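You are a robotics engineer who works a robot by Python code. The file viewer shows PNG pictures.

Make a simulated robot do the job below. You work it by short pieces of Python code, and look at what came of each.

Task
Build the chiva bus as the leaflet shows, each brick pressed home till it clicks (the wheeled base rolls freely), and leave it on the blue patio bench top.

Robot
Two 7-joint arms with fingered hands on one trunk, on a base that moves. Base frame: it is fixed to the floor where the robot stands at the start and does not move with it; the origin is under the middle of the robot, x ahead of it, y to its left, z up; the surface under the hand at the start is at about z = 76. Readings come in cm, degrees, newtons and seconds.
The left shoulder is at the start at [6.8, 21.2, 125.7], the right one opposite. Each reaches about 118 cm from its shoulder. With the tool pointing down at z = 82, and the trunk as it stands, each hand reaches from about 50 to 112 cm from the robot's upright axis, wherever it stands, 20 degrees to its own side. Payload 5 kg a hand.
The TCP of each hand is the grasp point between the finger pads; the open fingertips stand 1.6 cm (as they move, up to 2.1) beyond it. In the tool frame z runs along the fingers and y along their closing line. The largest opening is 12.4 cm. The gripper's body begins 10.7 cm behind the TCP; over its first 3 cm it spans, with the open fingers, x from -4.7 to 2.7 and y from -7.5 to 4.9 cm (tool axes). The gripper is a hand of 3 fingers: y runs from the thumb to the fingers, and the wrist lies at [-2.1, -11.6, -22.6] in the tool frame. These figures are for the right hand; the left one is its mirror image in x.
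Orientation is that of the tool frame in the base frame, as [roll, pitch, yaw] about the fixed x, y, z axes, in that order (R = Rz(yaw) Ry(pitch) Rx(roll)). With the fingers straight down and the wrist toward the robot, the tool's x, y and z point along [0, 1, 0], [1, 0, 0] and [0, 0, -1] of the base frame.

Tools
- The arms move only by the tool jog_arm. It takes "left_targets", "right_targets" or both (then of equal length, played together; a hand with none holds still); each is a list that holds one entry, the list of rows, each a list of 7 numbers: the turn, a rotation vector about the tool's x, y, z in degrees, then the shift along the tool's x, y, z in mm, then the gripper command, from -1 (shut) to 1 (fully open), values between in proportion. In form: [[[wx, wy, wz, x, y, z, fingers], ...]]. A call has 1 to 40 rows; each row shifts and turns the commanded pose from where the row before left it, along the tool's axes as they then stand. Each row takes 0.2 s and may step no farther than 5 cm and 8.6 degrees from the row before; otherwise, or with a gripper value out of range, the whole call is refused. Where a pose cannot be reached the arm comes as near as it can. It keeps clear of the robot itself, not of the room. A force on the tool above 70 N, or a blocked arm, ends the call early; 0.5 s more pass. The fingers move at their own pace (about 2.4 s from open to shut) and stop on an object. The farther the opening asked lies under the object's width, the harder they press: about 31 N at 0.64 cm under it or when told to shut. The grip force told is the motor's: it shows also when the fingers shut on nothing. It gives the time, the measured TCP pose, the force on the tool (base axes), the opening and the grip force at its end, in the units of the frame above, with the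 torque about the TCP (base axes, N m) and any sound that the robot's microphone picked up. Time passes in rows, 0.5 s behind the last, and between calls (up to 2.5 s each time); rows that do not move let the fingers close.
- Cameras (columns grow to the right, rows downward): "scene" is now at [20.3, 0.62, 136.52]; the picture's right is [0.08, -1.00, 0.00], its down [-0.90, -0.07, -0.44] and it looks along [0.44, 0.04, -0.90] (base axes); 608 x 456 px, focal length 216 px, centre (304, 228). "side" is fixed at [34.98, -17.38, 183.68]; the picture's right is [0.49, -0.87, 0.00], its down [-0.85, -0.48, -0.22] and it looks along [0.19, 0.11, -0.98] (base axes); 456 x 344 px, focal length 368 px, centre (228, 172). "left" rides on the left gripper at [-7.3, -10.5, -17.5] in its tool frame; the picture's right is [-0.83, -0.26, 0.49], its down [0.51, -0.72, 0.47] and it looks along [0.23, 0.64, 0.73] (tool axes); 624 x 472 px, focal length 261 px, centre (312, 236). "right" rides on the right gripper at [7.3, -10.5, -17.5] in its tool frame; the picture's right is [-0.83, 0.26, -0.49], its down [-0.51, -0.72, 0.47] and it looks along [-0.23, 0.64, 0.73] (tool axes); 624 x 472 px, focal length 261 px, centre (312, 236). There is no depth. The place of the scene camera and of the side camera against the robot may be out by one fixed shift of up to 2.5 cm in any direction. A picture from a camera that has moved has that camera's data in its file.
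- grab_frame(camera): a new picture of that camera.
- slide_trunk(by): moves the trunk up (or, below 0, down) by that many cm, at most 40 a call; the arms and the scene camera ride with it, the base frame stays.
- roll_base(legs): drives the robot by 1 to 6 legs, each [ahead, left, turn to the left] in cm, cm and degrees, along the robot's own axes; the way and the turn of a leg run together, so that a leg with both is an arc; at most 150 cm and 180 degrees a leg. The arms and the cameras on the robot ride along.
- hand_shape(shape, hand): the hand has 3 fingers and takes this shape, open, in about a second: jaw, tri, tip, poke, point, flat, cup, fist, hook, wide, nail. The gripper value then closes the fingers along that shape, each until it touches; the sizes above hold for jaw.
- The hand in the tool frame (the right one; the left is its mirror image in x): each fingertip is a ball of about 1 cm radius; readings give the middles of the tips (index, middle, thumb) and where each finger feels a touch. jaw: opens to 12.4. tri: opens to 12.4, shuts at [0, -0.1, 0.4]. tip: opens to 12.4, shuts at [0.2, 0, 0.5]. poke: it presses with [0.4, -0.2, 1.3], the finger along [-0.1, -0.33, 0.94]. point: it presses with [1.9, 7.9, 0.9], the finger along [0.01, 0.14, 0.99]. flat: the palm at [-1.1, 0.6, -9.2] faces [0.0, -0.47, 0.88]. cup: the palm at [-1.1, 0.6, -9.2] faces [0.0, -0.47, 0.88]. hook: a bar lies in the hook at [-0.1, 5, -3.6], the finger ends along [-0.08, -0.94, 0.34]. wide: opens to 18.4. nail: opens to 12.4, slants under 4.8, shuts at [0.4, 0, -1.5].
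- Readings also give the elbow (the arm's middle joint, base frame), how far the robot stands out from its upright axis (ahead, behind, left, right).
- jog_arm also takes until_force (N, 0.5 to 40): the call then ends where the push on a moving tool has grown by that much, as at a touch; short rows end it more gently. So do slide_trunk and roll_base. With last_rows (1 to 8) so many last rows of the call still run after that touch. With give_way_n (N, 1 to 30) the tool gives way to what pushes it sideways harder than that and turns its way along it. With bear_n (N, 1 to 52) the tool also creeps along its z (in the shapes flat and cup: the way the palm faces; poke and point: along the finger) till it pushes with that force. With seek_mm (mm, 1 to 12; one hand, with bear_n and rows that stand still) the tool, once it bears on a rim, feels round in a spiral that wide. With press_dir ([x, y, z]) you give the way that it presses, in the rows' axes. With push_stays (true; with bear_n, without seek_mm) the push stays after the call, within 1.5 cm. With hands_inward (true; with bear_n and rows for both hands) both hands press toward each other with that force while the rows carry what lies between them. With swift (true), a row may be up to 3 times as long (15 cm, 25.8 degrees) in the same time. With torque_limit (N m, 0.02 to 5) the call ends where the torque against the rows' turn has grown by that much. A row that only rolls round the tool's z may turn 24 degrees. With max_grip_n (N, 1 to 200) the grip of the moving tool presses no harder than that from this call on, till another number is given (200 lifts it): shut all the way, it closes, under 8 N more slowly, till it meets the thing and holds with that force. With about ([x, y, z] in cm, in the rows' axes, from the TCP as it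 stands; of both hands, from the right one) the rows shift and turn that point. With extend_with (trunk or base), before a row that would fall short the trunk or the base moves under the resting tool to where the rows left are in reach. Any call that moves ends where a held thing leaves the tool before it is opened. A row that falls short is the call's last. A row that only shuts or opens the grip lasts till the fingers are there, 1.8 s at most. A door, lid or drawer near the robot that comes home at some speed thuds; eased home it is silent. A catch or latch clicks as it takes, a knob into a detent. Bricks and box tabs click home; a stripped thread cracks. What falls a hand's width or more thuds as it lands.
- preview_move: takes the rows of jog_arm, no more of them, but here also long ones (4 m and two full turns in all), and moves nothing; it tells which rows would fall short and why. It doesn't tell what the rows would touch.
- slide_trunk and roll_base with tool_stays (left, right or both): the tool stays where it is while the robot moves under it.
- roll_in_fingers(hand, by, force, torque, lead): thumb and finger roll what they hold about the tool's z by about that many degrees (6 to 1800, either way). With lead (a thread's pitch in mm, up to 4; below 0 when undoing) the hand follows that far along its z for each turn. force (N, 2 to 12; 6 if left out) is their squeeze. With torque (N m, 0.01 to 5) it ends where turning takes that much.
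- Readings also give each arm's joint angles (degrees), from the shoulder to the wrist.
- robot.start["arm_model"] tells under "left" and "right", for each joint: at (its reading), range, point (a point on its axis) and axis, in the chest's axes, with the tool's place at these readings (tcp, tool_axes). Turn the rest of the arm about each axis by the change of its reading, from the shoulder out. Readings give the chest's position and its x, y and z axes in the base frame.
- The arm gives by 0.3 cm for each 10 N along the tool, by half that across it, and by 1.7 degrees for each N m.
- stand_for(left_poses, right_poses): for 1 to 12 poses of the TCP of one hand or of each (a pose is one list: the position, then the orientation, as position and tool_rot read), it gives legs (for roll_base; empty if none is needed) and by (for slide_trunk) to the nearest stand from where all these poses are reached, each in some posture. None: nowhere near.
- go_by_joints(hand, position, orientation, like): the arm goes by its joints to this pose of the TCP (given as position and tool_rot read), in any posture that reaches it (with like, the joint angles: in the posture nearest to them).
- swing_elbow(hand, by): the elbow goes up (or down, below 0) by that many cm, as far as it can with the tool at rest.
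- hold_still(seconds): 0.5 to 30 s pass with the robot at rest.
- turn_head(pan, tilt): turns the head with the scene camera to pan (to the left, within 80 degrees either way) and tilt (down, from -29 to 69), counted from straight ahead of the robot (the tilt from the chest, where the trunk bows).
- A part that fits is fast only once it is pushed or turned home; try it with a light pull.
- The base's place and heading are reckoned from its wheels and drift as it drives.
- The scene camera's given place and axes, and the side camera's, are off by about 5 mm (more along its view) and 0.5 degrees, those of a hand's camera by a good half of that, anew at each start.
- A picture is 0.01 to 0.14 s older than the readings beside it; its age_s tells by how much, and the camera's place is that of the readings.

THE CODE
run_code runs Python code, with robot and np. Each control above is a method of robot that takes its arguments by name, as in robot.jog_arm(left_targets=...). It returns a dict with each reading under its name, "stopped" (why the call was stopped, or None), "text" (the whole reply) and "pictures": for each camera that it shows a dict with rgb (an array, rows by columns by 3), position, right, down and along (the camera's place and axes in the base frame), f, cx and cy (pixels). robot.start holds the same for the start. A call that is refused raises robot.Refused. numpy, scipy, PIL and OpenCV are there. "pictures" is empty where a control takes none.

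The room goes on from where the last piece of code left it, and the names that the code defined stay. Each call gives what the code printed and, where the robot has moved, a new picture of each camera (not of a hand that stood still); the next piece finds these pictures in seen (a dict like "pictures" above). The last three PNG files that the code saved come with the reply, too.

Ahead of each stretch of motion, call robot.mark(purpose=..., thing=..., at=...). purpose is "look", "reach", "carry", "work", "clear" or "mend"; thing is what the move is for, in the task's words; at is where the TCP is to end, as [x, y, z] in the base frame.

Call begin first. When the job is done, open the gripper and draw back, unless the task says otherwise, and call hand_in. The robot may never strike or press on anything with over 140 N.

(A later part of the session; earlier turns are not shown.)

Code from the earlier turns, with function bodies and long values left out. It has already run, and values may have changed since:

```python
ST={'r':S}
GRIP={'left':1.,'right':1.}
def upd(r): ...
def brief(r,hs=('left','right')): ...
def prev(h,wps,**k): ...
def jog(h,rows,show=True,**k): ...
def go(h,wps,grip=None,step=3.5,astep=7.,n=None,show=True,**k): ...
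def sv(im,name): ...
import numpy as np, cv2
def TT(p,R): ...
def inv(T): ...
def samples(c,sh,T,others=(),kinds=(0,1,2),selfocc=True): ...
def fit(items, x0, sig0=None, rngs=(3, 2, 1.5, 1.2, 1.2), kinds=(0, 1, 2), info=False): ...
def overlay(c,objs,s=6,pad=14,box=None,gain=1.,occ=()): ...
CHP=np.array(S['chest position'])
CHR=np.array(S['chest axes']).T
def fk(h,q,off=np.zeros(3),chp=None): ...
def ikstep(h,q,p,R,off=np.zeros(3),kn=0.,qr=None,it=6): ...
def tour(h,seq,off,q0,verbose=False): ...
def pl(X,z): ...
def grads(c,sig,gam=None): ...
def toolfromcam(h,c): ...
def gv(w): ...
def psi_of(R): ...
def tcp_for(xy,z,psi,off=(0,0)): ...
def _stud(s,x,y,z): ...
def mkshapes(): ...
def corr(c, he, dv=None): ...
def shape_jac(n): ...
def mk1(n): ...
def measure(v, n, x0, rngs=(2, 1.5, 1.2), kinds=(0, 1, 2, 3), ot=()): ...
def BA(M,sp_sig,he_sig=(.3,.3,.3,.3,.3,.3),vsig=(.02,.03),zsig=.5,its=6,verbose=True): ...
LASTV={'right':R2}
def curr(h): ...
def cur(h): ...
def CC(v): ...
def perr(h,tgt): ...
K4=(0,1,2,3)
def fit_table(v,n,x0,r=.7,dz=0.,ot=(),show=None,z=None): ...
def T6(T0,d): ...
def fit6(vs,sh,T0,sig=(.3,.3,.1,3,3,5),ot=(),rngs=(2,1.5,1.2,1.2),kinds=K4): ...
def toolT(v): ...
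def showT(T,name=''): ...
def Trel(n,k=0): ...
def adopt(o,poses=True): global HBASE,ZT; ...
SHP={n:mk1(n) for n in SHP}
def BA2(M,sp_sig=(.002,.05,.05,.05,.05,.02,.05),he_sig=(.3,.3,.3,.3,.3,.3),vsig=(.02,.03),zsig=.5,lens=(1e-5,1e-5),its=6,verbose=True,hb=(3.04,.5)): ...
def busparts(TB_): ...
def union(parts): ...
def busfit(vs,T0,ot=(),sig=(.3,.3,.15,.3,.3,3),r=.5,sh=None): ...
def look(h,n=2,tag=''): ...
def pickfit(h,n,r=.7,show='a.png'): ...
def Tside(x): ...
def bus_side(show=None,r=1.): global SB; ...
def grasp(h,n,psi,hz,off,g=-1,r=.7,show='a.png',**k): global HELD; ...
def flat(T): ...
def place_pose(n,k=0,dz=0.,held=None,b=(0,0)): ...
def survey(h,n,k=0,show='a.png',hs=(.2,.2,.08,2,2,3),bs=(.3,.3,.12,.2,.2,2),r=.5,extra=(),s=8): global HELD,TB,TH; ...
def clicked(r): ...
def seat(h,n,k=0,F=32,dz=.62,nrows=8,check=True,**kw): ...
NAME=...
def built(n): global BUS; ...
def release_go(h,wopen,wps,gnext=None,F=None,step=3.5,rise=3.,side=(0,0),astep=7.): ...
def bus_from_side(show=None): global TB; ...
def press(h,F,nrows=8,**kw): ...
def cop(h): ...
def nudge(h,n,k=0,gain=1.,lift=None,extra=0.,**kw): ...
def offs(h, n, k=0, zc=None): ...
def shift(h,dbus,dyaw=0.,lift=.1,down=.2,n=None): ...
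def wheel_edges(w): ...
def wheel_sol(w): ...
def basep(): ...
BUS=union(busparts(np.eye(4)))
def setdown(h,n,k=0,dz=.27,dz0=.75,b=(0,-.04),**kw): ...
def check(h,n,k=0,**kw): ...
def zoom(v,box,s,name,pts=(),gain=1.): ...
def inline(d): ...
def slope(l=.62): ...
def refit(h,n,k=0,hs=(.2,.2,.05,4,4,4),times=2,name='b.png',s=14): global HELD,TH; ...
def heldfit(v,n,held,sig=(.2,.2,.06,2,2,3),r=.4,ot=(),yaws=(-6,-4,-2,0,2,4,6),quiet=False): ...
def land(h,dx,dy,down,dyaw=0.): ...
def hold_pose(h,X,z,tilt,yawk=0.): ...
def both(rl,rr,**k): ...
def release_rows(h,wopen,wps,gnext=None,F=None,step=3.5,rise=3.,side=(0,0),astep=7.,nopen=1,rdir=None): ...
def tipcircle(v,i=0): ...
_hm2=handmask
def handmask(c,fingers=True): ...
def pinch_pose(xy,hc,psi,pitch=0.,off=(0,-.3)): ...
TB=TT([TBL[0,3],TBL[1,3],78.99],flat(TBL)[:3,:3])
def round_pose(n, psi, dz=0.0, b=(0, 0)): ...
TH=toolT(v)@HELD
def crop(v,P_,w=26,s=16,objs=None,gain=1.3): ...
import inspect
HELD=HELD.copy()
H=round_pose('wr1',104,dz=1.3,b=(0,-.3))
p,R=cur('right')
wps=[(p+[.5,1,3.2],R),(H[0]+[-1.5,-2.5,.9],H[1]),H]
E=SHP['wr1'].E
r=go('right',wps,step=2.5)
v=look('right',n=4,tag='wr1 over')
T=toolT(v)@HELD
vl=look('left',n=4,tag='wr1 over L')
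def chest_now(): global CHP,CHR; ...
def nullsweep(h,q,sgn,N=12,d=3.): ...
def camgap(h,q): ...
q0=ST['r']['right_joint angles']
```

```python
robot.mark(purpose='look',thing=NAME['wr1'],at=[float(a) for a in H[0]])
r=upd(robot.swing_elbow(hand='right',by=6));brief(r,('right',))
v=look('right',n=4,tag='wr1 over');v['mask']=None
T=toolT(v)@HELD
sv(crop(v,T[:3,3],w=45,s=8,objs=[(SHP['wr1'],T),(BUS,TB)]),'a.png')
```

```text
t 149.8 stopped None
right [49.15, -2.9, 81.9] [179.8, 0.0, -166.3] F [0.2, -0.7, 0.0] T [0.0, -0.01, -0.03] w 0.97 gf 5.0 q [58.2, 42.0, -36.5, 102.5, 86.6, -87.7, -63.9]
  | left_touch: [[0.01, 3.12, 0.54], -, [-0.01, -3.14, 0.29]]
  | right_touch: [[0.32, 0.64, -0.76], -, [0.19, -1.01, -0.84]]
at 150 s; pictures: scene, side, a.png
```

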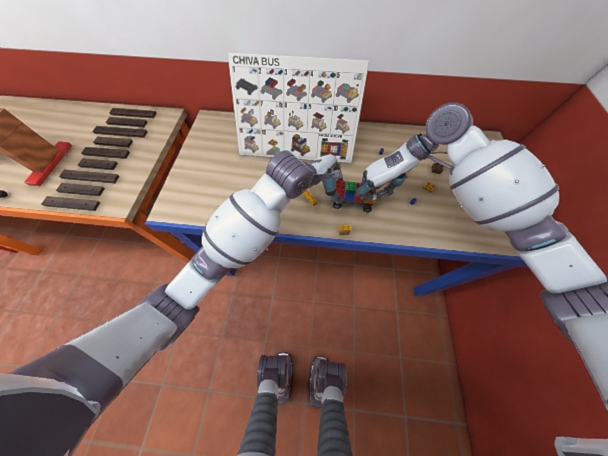

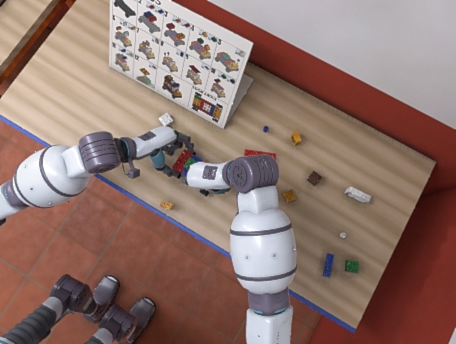

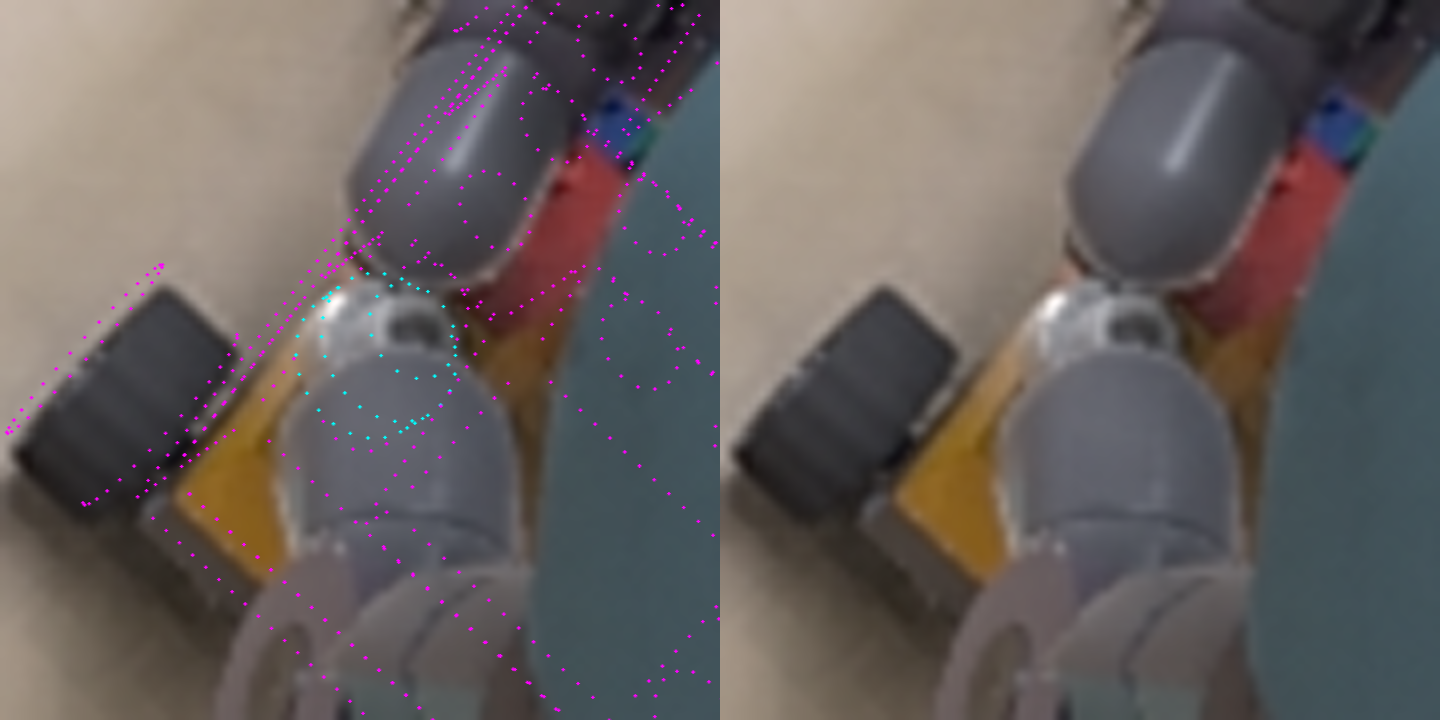

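```python
box=(250,180,430,360)
im=zoom(v,box,7,None,gain=1.4)
for gx in range(250,431,10):
    cv2.line(im,((gx-250)*7,0),((gx-250)*7,8),(0,255,0),1);cv2.putText(im,str(gx),((gx-250)*7,22),0,.4,(0,255,0),1)
for gy in range(180,361,10):
    cv2.line(im,(0,(gy-180)*7),(8,(gy-180)*7),(0,255,0),1);cv2.putText(im,str(gy),(10,(gy-180)*7+4),0,.4,(0,255,0),1)
sv(im,'a.png')
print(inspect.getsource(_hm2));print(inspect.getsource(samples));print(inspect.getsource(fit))
```

```text
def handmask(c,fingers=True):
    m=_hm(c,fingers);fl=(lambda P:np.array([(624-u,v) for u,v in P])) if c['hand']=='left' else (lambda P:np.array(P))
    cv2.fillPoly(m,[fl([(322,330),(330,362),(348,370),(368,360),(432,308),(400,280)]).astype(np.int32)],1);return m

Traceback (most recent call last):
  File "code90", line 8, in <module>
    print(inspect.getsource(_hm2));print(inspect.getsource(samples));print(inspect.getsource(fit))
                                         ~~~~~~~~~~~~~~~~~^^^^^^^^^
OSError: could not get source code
at 150 s; pictures: a.png
```

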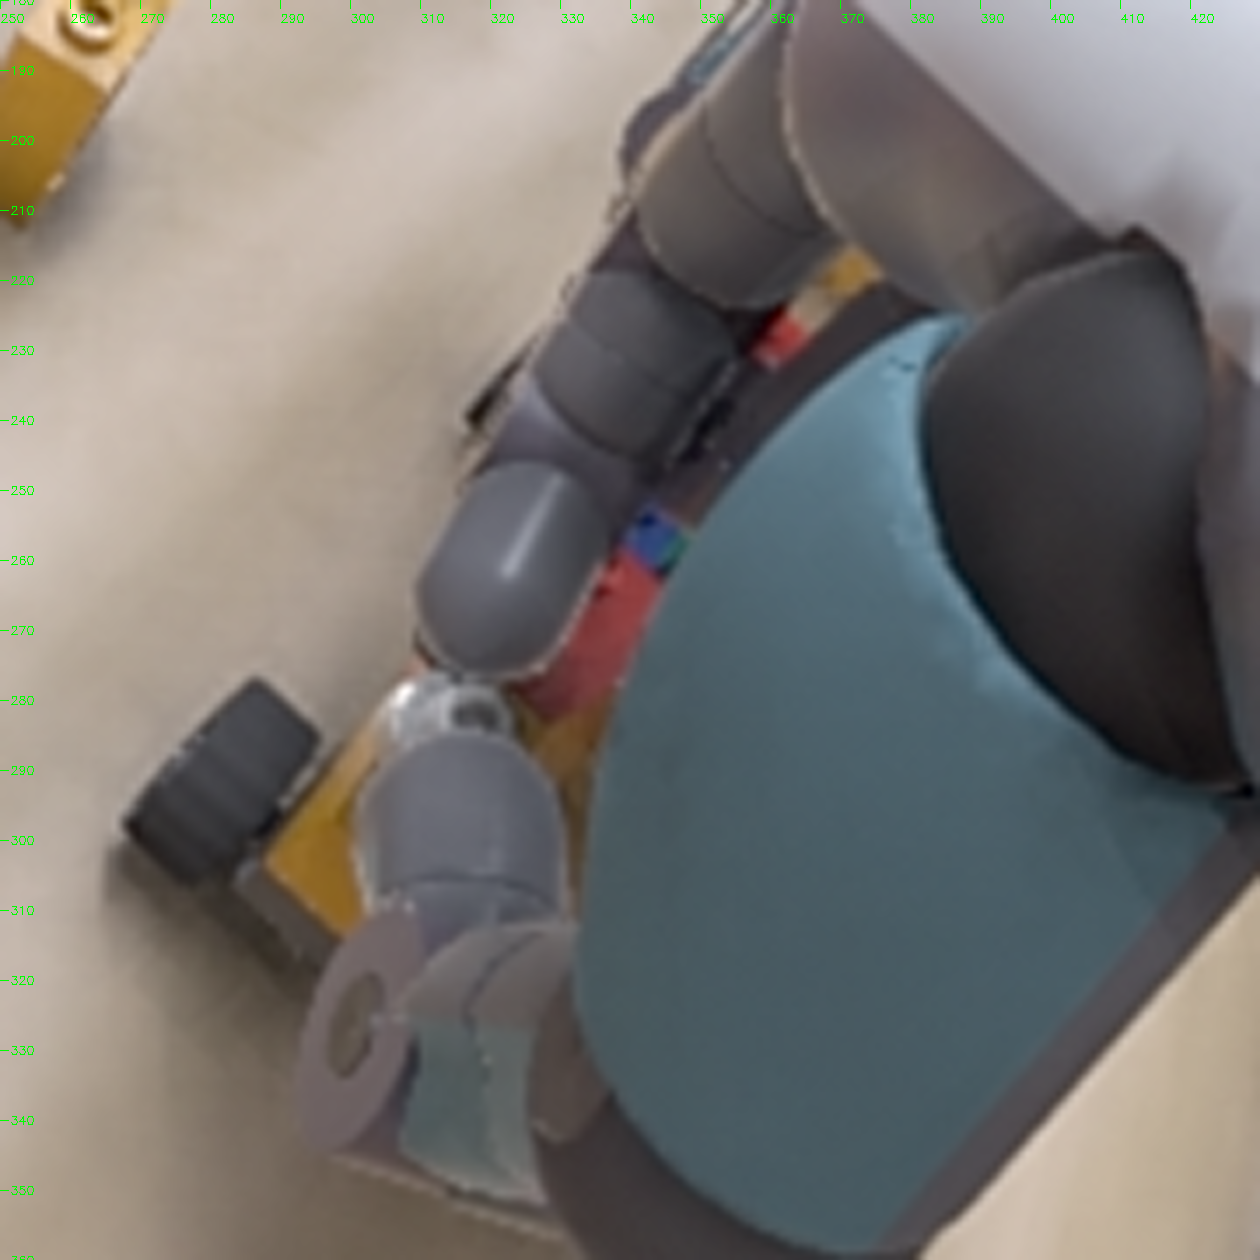

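```python
def nailmask(v,piece=False):
    m=handmask(v,False).copy()
    thumb=[(300.5,300),(301,294),(304,289),(309,285.7),(316,283.8),(323,285),(328,290),(331,298),(332,312),(335,360),(292,347),(291,330),(296,315),(302,308)]
    idx=[(309,263),(316,248),(330,222),(340,203),(362,178),(375,215),(356,228),(350,250),(339,255),(333,270),(327,277),(318,277.6),(312,275),(308.5,272)]
    palm=[(332,330),(333,300),(337,278),(343,262),(350,250),(365,230),(385,222),(420,240),(420,330),(370,362),(345,355)]
    for P in (thumb,idx,palm): cv2.fillPoly(m,[np.round(np.array(P)*8).astype(np.int32)],1,shift=3)
    return m
def roundfit(v,n,held,sig=(.15,.15,.1),mask=None):
    m=v['mask'];v['mask']=mask;c=CC(v);T0=toolT(v)
    f=lambda d:T0@TT(d,np.eye(3))@held
    d,st=fit(lambda d:[(c,SHP[n],f(d),())],np.zeros(3),sig,rngs=(1.5,1.5,1.2,1.2,1.2),kinds=K4)
    print('  held d',d,st['rms'],st['inl'],st['n']);v['mask']=m;return f(d)
M=nailmask(v);v['mask']=cv2.dilate(M,np.ones((3,3),np.uint8))
T=toolT(v)@HELD
TB0=TB.copy();showT(TB,'before')
TB1=busfit([v],flat(TB),[(SHP['wr1'],T)],sig=(.3,.3,.05,.1,.1,.3),r=.3);showT(TB1,'after')
sv(overlay(CC(v),[(BUS,TB1),(SHP['wr1'],T)],12,box=(265,245,355,320),gain=1.4),'a.png')
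T1=roundfit(v,'wr1',HELD,mask=M);showT(inv(toolT(v))@T1,'held')
sv(crop(v,T1[:3,3],w=18,s=20,objs=[(SHP['wr1'],T1)]),'b.png')
```

```text
before [52.04  2.22 78.99] rot [  0.     0.   -92.74]
  fit6 d [-0.01  0.01  0.    0.    0.   -0.11] 0.29 0.68 161 sd [0.02 0.04 0.05 0.1  0.1  0.2 ]
  after [52.22  2.01 78.99] rot [ -0.     0.   -92.85]
  held d [-0.02 -0.03  0.  ] 0.33 0.78 32
  held [ 0.22 -0.37 -0.25] rot [-179.97    0.   -111.31]
at 150 s; pictures: a.png, b.png
```

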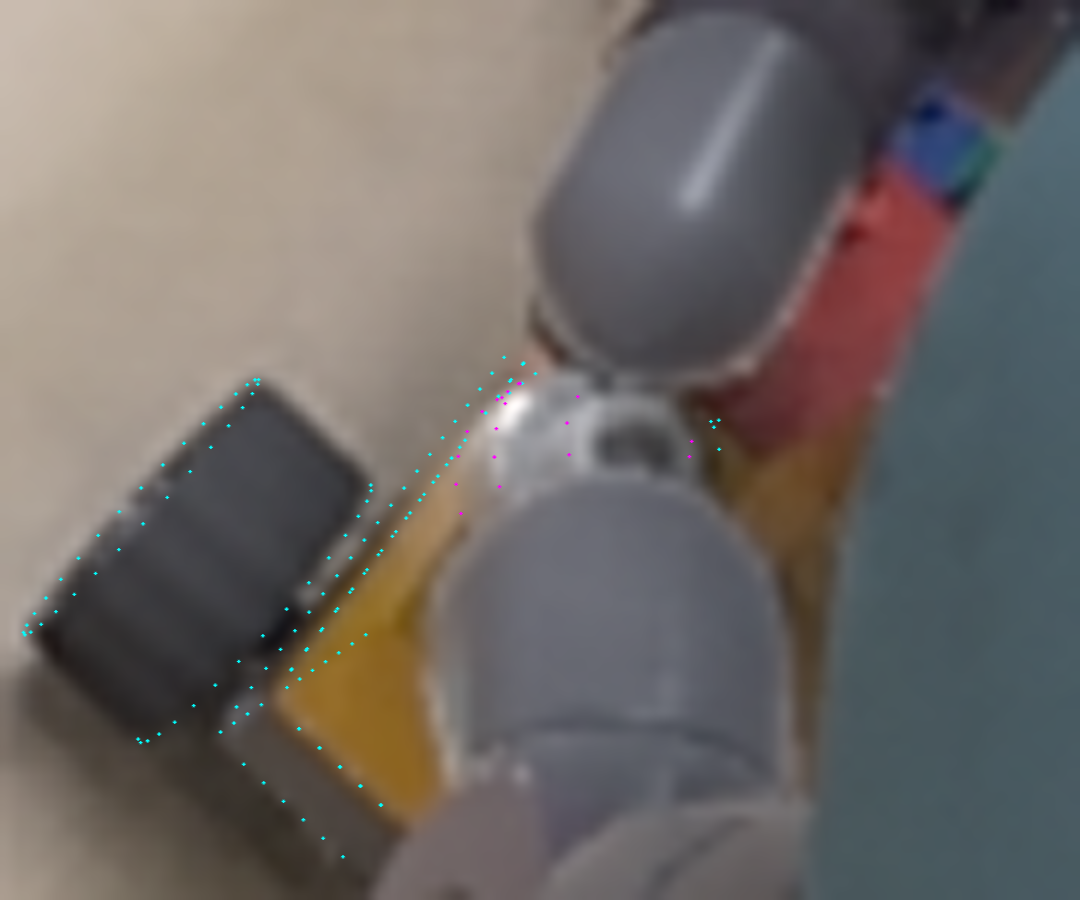

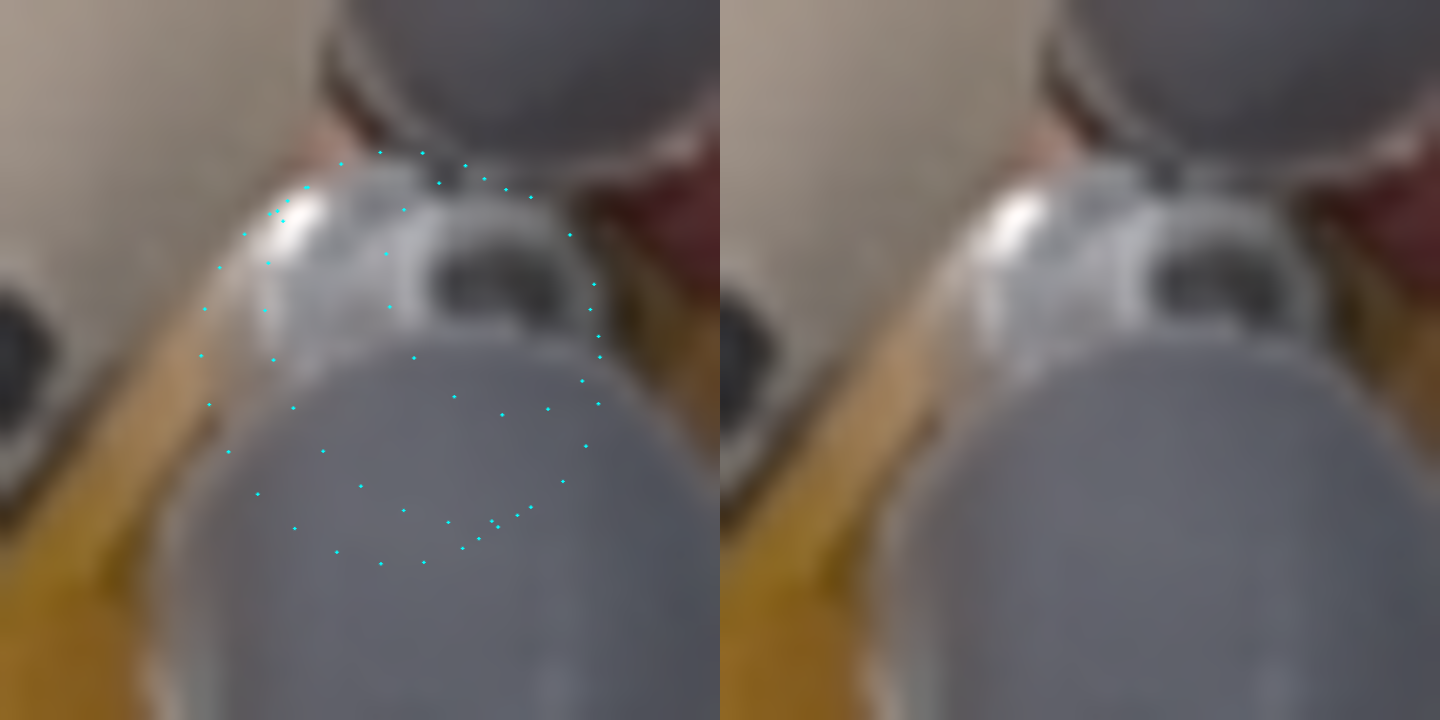

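```python
TB=TB1;HELD=inv(toolT(v))@T1;HELD[0,3]=.21
def rsurvey(h,n,s=12,held=True,r=.2):
    global TB,HELD,TH
    v=look(h,n=4,tag=n+' over');M=nailmask(v);v['mask']=cv2.dilate(M,np.ones((3,3),np.uint8))
    if held: TH=roundfit(v,n,HELD,mask=M);HELD=inv(toolT(v))@TH
    else: TH=toolT(v)@HELD
    showT(HELD,'held')
    TB=busfit([v],flat(TB),[(SHP[n],TH)],sig=(.3,.3,.05,.1,.1,.3),r=r);showT(TB,'bus')
    sv(crop(v,TH[:3,3],w=36,s=10,objs=[(SHP[n],TH),(BUS,TB)]),'a.png')
    return offs(h,n)
A=round_pose('wr1',104,dz=.62,b=(0,-.02))
robot.mark(purpose='work',thing=NAME['wr1'],at=[float(a) for a in round_pose('wr1',104)[0]])
r=go('right',[A],n=3)
d,_=rsurvey('right','wr1')
```

```text
t 150.9 stopped None
right [49.59, -2.89, 81.31] [179.9, 0.1, -165.9] F [0.1, 1.4, 1.3] T [0.01, 0.04, 0.0] w 0.82 gf 4.8 q [58.4, 41.5, -36.8, 101.2, 86.5, -87.8, -65.2]
  | left_touch: [[0.0, 3.1, 0.47], -, [0.0, -3.22, 0.34]]
  | right_touch: [[0.27, 0.6, -0.72], -, [0.32, -0.96, -0.58]]
  | right joints allow a turn about the tool's z of: [150.0, -140.0]
  held d [ 0.07 -0.05  0.03] 0.37 0.7 30
  held [ 0.28 -0.42 -0.22] rot [-179.97    0.   -111.31]
  fit6 d [-0.01 -0.04  0.    0.   -0.   -0.01] 0.27 0.74 171 sd [0.02 0.04 0.05 0.1  0.1  0.17]
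  bus [52.17  2.09 78.99] rot [  0.     0.   -92.86]
  offset [ 0.04 -0.13  0.63] yaw 38.43
at 151 s; pictures: scene, right, side, a.png
```

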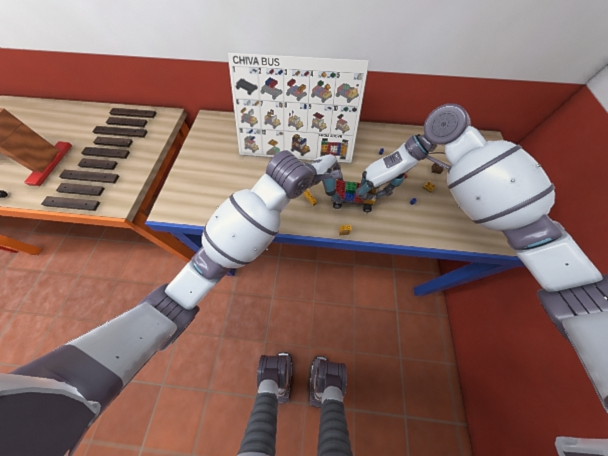

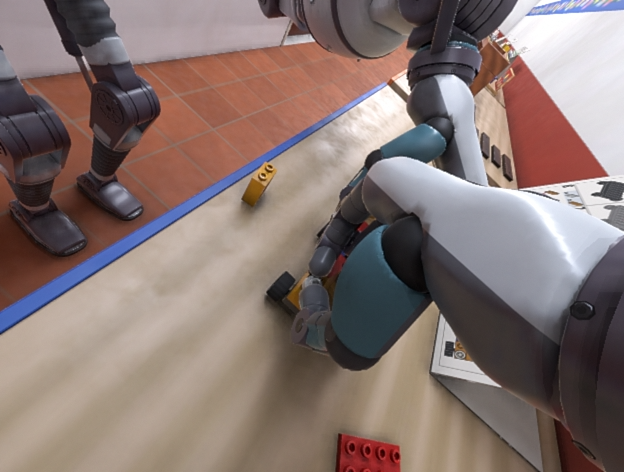

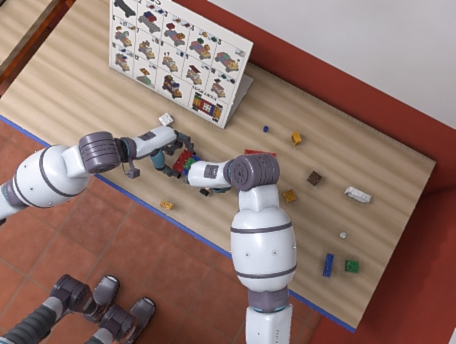

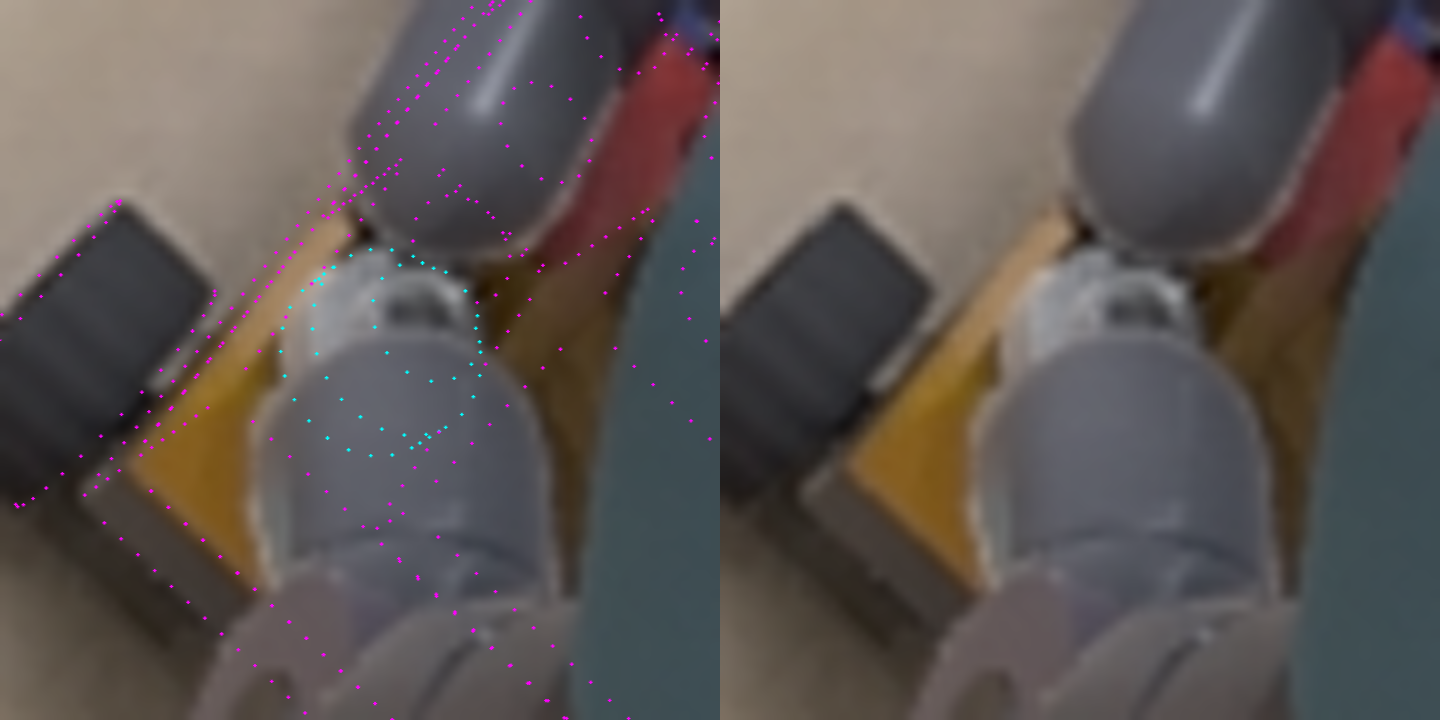

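```python
HELD[:3,3]=[.23,-.35,-.13]
r=land('right',0.0,.06,.25)
d,_=rsurvey('right','wr1');print(r['right_fingertips'])
```

```text
t 151.7 stopped None
right [49.78, -2.92, 81.21] [179.9, 0.1, -165.9] F [-1.6, -1.1, 4.6] T [0.01, 0.0, -0.02] w 0.88 gf 4.9 q [58.5, 41.4, -36.9, 101.0, 86.3, -87.8, -65.2]
  | left_touch: [[0.05, 3.24, 0.45], -, [-0.03, -3.21, 0.32]]
  | right_touch: [[0.32, 0.65, -0.73], -, [0.3, -1.08, -0.7]]
  | right joints allow a turn about the tool's z of: [150.0, -140.0]
  held d [0.06 0.01 0.01] 0.33 0.53 32
  held [ 0.29 -0.34 -0.12] rot [-179.97    0.   -111.31]
  fit6 d [0.05 0.02 0.   0.   0.   0.02] 0.29 0.74 184 sd [0.02 0.04 0.05 0.1  0.1  0.16]
  bus [52.26  2.07 79.  ] rot [ -0.     0.   -92.85]
  offset [-0.09 -0.05  0.42] yaw 38.44
[[0.63, 1.29, -1.55], [-1.32, -0.26, -6.9], [0.41, -1.63, -1.61]]
at 152 s; pictures: scene, side, a.png
```

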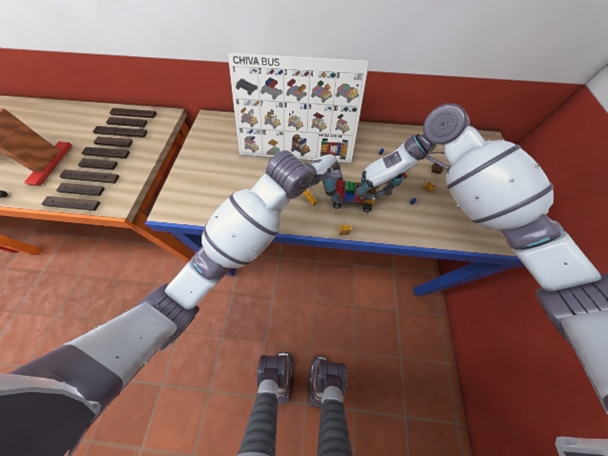

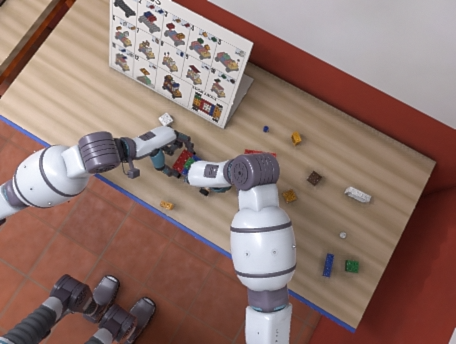

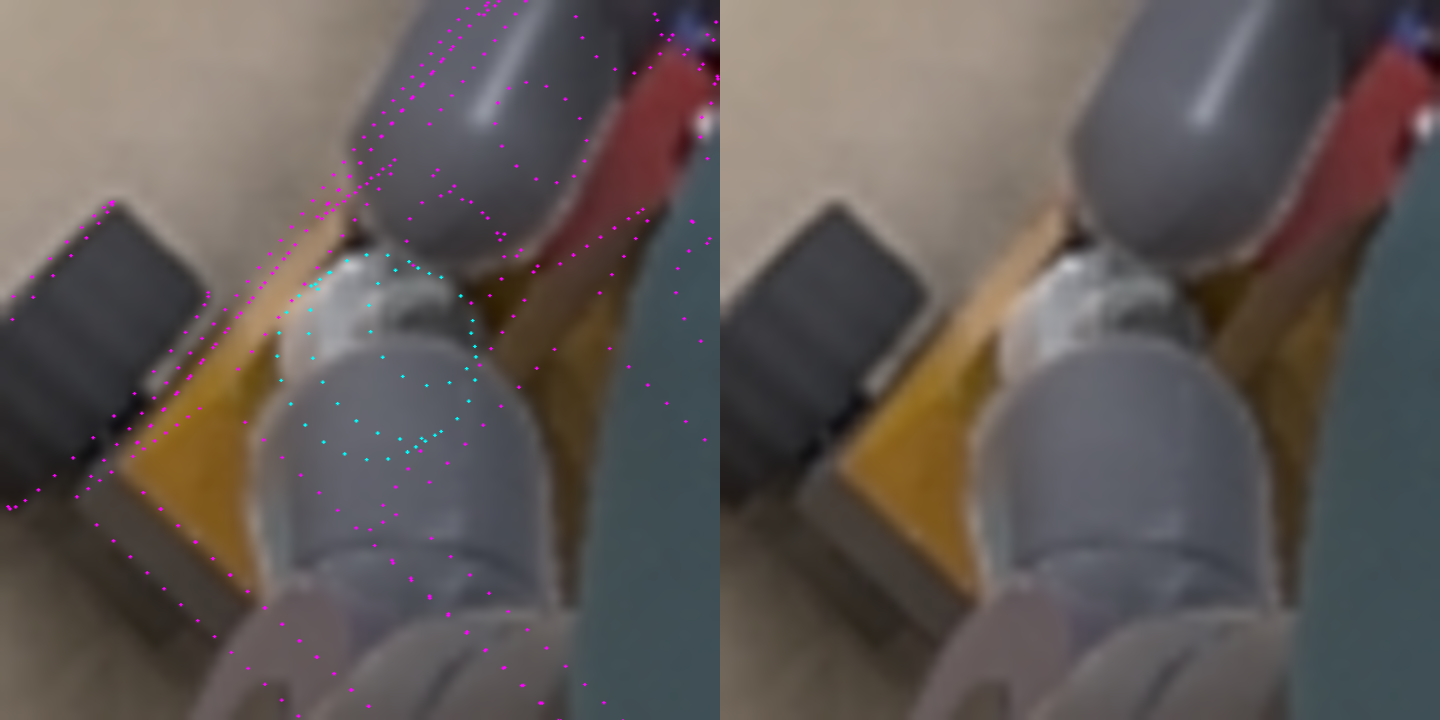

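```python
sv(crop(LASTV['right'],TH[:3,3],w=18,s=20,objs=[(SHP['wr1'],TH)]),'b.png')
ok=press('right',9,nrows=5)
d,_=rsurvey('right','wr1');print(ST['r']['right_fingertips'])
sv(crop(LASTV['right'],TH[:3,3],w=18,s=20,objs=[(SHP['wr1'],TB@Trel('wr1'))]),'c.png')
```

```text
t 153.1 stopped None
right [49.71, -2.96, 81.11] [179.9, 0.1, -165.9] F [-1.3, -1.5, 8.8] T [-0.05, -0.04, 0.01] w 1.01 gf 5.1 q [58.4, 41.4, -36.9, 100.9, 86.3, -87.7, -65.4]
  | left_touch: [[0.04, 3.19, 0.53], -, [-0.05, -3.17, 0.22]]
  | right_touch: [[0.4, 0.58, -0.92], -, [0.29, -1.01, -0.92]]
  | right joints allow a turn about the tool's z of: [150.0, -140.0]
no click
  held d [-0.03  0.07 -0.03] 0.28 0.9 30
  held [ 0.26 -0.27 -0.15] rot [-179.97    0.   -111.31]
  fit6 d [-0.02  0.01  0.01  0.01  0.    0.04] 0.3 0.72 174 sd [0.02 0.04 0.05 0.1  0.1  0.17]
  bus [52.19  1.96 79.  ] rot [ -0.     0.01 -92.81]
  offset [-0.16 -0.03  0.36] yaw 38.41
[[0.63, 1.29, -1.55], [-1.32, -0.26, -6.9], [0.4, -1.73, -1.72]]
at 153 s; pictures: scene, side, b.png, a.png, c.png
```

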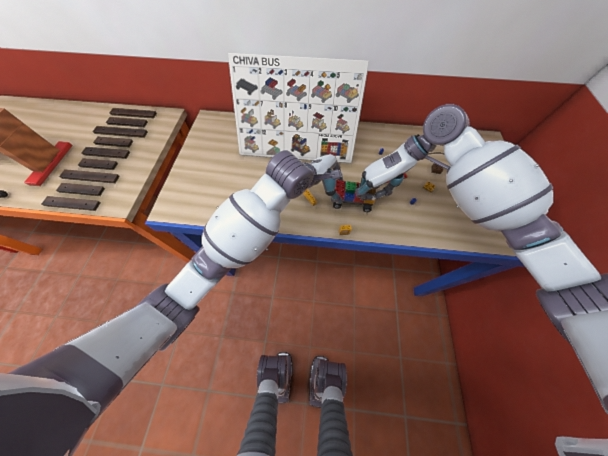

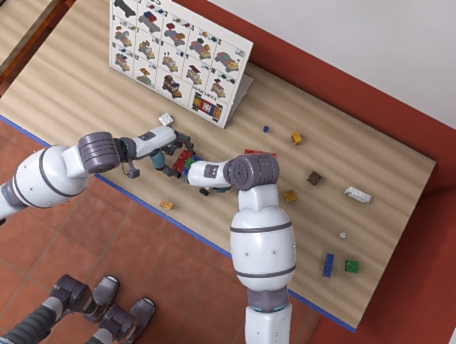

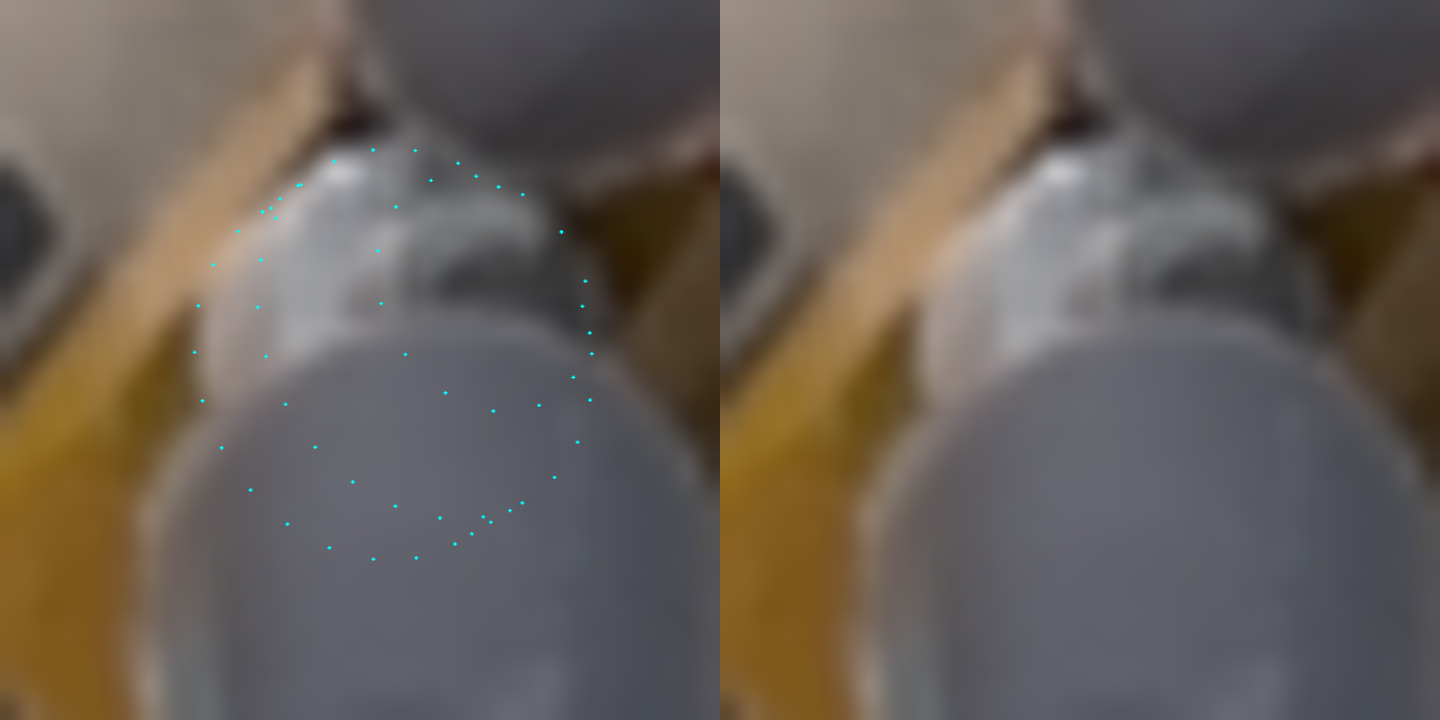

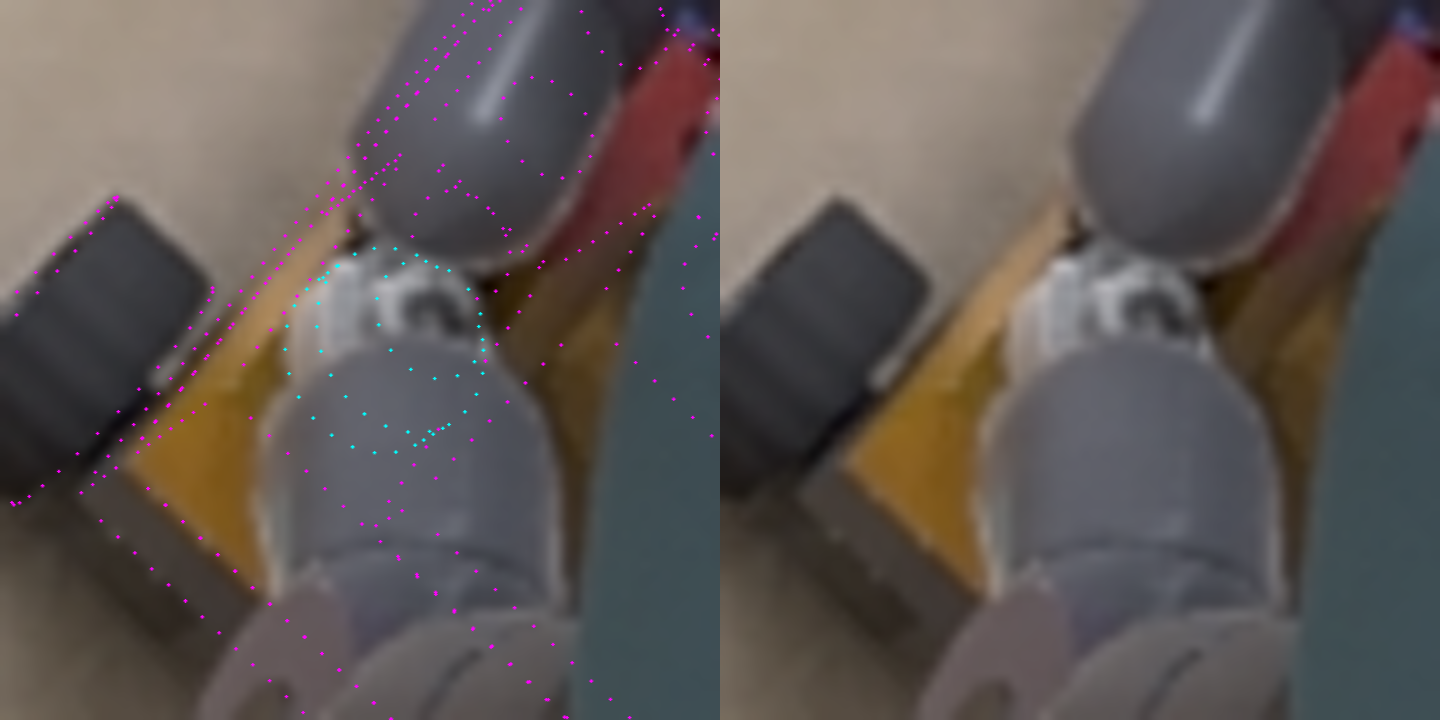

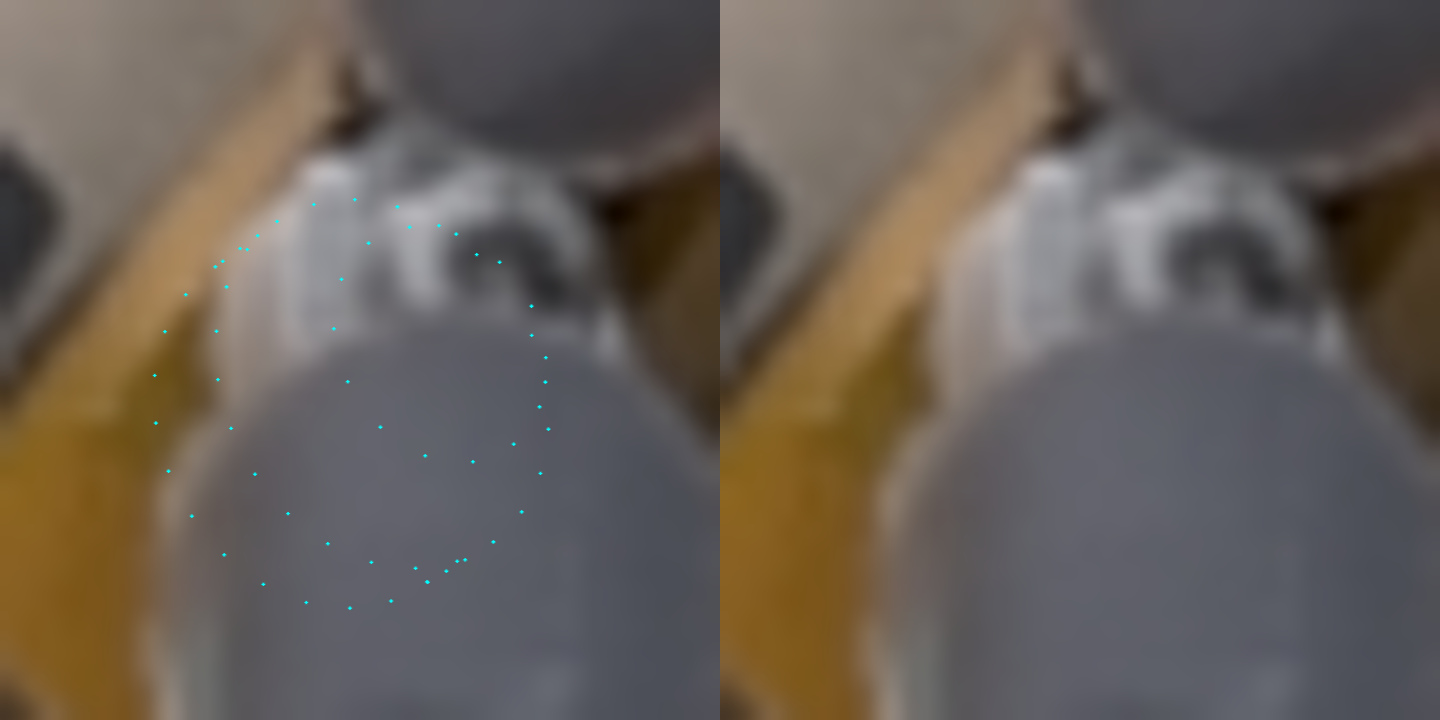

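```python
def slide_press(h,dbus,F,n=2,nrest=3,**kw):
    p,R=cur(h);e=R.T@(flat(TB)[:3,:3]@np.r_[dbus,0])*10/n
    rows=[[0,0,0,float(e[0]),float(e[1]),0,GRIP[h]]]*n+[[0,0,0,0,0,0,GRIP[h]]]*nrest
    r=jog(h,rows,bear_n=F,**kw);print('CLICK' if clicked(r) else 'no click');return clicked(r)
ok=slide_press('right',[.12,-.03],12)
d,_=rsurvey('right','wr1');print(ST['r']['right_fingertips'],ST['r']['right_mean force'])
sv(crop(LASTV['right'],TH[:3,3],w=18,s=20,objs=[(SHP['wr1'],TB@Trel('wr1'))]),'c.png')
```

```text
t 154.5 stopped None
right [49.71, -2.95, 80.96] [179.8, 0.2, -165.9] F [-2.3, -0.2, 9.3] T [0.01, 0.02, 0.01] w 0.99 gf 5.1 q [58.1, 41.4, -36.9, 100.8, 86.3, -87.5, -65.7]
  | left_touch: [[0.08, 3.17, 0.5], -, [0.04, -3.2, 0.31]]
  | right_touch: [[0.29, 0.78, -0.79], -, [0.14, -1.1, -0.83]]
  | right joints allow a turn about the tool's z of: [160.0, -140.0]
no click
  held d [0.02 0.01 0.  ] 0.31 0.5 34
  held [ 0.28 -0.26 -0.15] rot [-179.97    0.   -111.31]
  fit6 d [ 0.03  0.    0.    0.   -0.    0.06] 0.26 0.74 154 sd [0.02 0.04 0.05 0.1  0.1  0.17]
  bus [52.26  2.09 79.01] rot [  0.     0.   -92.75]
  offset [-0.07 -0.13  0.12] yaw 38.29
[[0.63, 1.29, -1.55], [-1.32, -0.26, -6.9], [0.18, -1.69, -1.56]] [-1.64, 0.07, 8.37]
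at 155 s; pictures: scene, side, a.png, c.png
```

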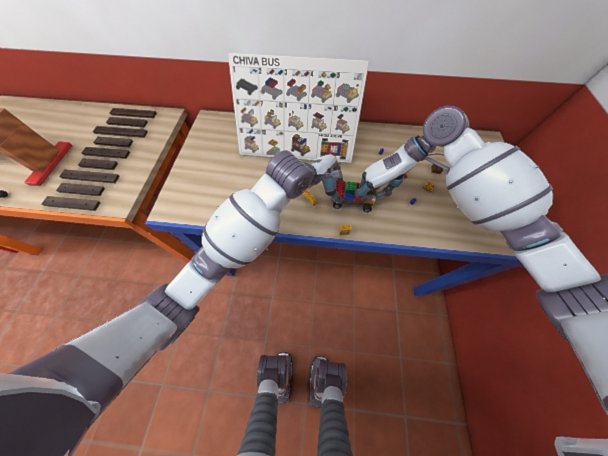

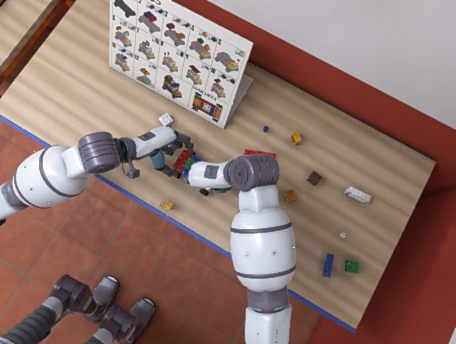

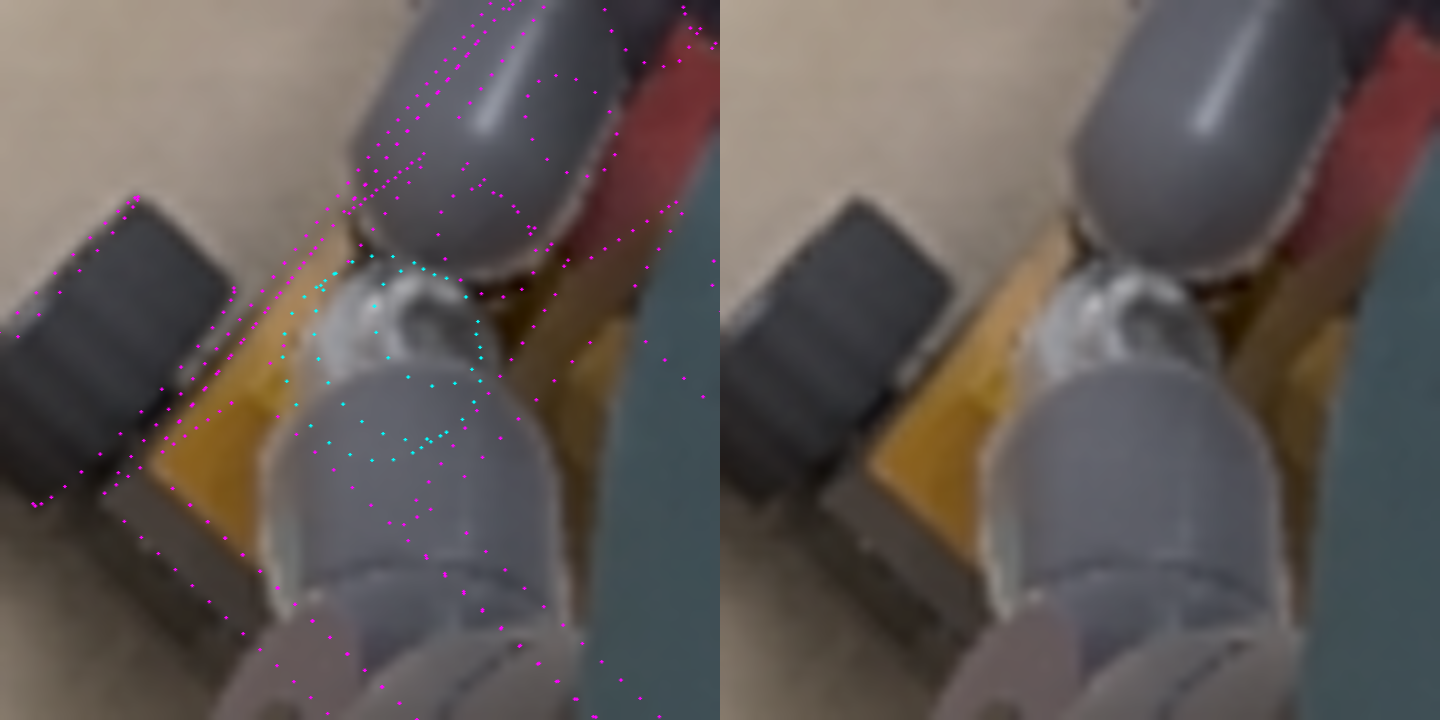

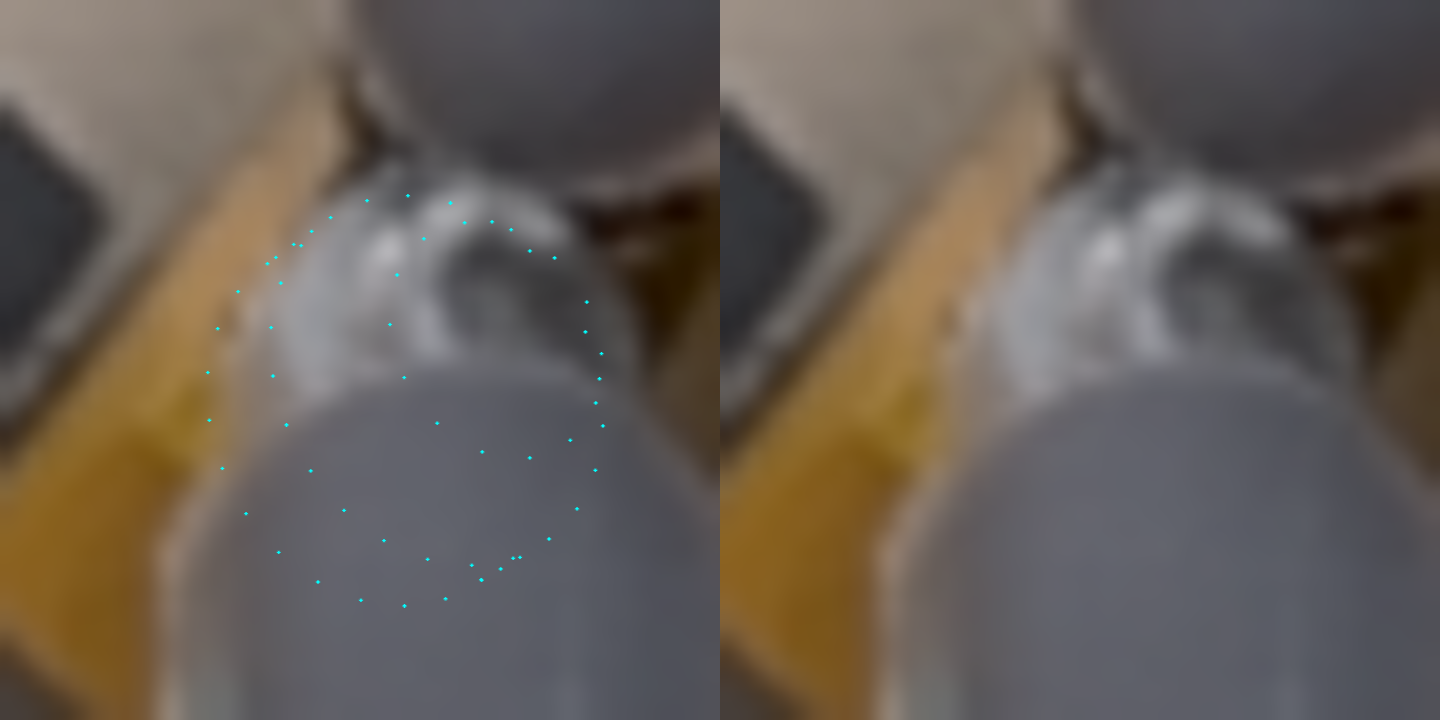

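```python
ok=press('right',14,nrows=5)
HELD[:3,3]=[.15,-.35,-.3]
d,_=rsurvey('right','wr1');print(ST['r']['right_fingertips'],ST['r']['right_mean force'])
sv(crop(LASTV['right'],TH[:3,3],w=18,s=20,objs=[(SHP['wr1'],TB@Trel('wr1'))]),'c.png')
```

```text
t 155.7 stopped None
right [49.71, -2.95, 80.91] [179.8, 0.2, -165.8] F [-1.1, -0.1, 14.4] T [0.01, 0.01, -0.04] w 1.03 gf 5.0 q [58.0, 41.4, -36.8, 100.8, 86.2, -87.3, -65.8]
  | left_touch: [[0.06, 3.19, 0.53], -, [-0.02, -3.24, 0.3]]
  | right_touch: [[0.23, 0.92, -0.86], -, [-0.08, -1.07, -0.84]]
  | right joints allow a turn about the tool's z of: [150.0, -140.0]
no click
  held d [0.04 0.01 0.  ] 0.26 0.61 31
  held [ 0.19 -0.34 -0.3 ] rot [-179.97    0.   -111.31]
  fit6 d [-0.03 -0.    0.    0.    0.    0.12] 0.28 0.75 158 sd [0.02 0.04 0.05 0.1  0.1  0.17]
  bus [52.2   2.05 79.01] rot [ -0.     0.   -92.63]
  offset [-0.06 -0.03  0.17] yaw 38.16
[[0.49, 1.17, -1.65], [-1.32, -0.26, -6.9], [0.32, -1.79, -1.61]] [-2.57, -0.27, 12.49]
at 156 s; pictures: scene, side, a.png, c.png
```

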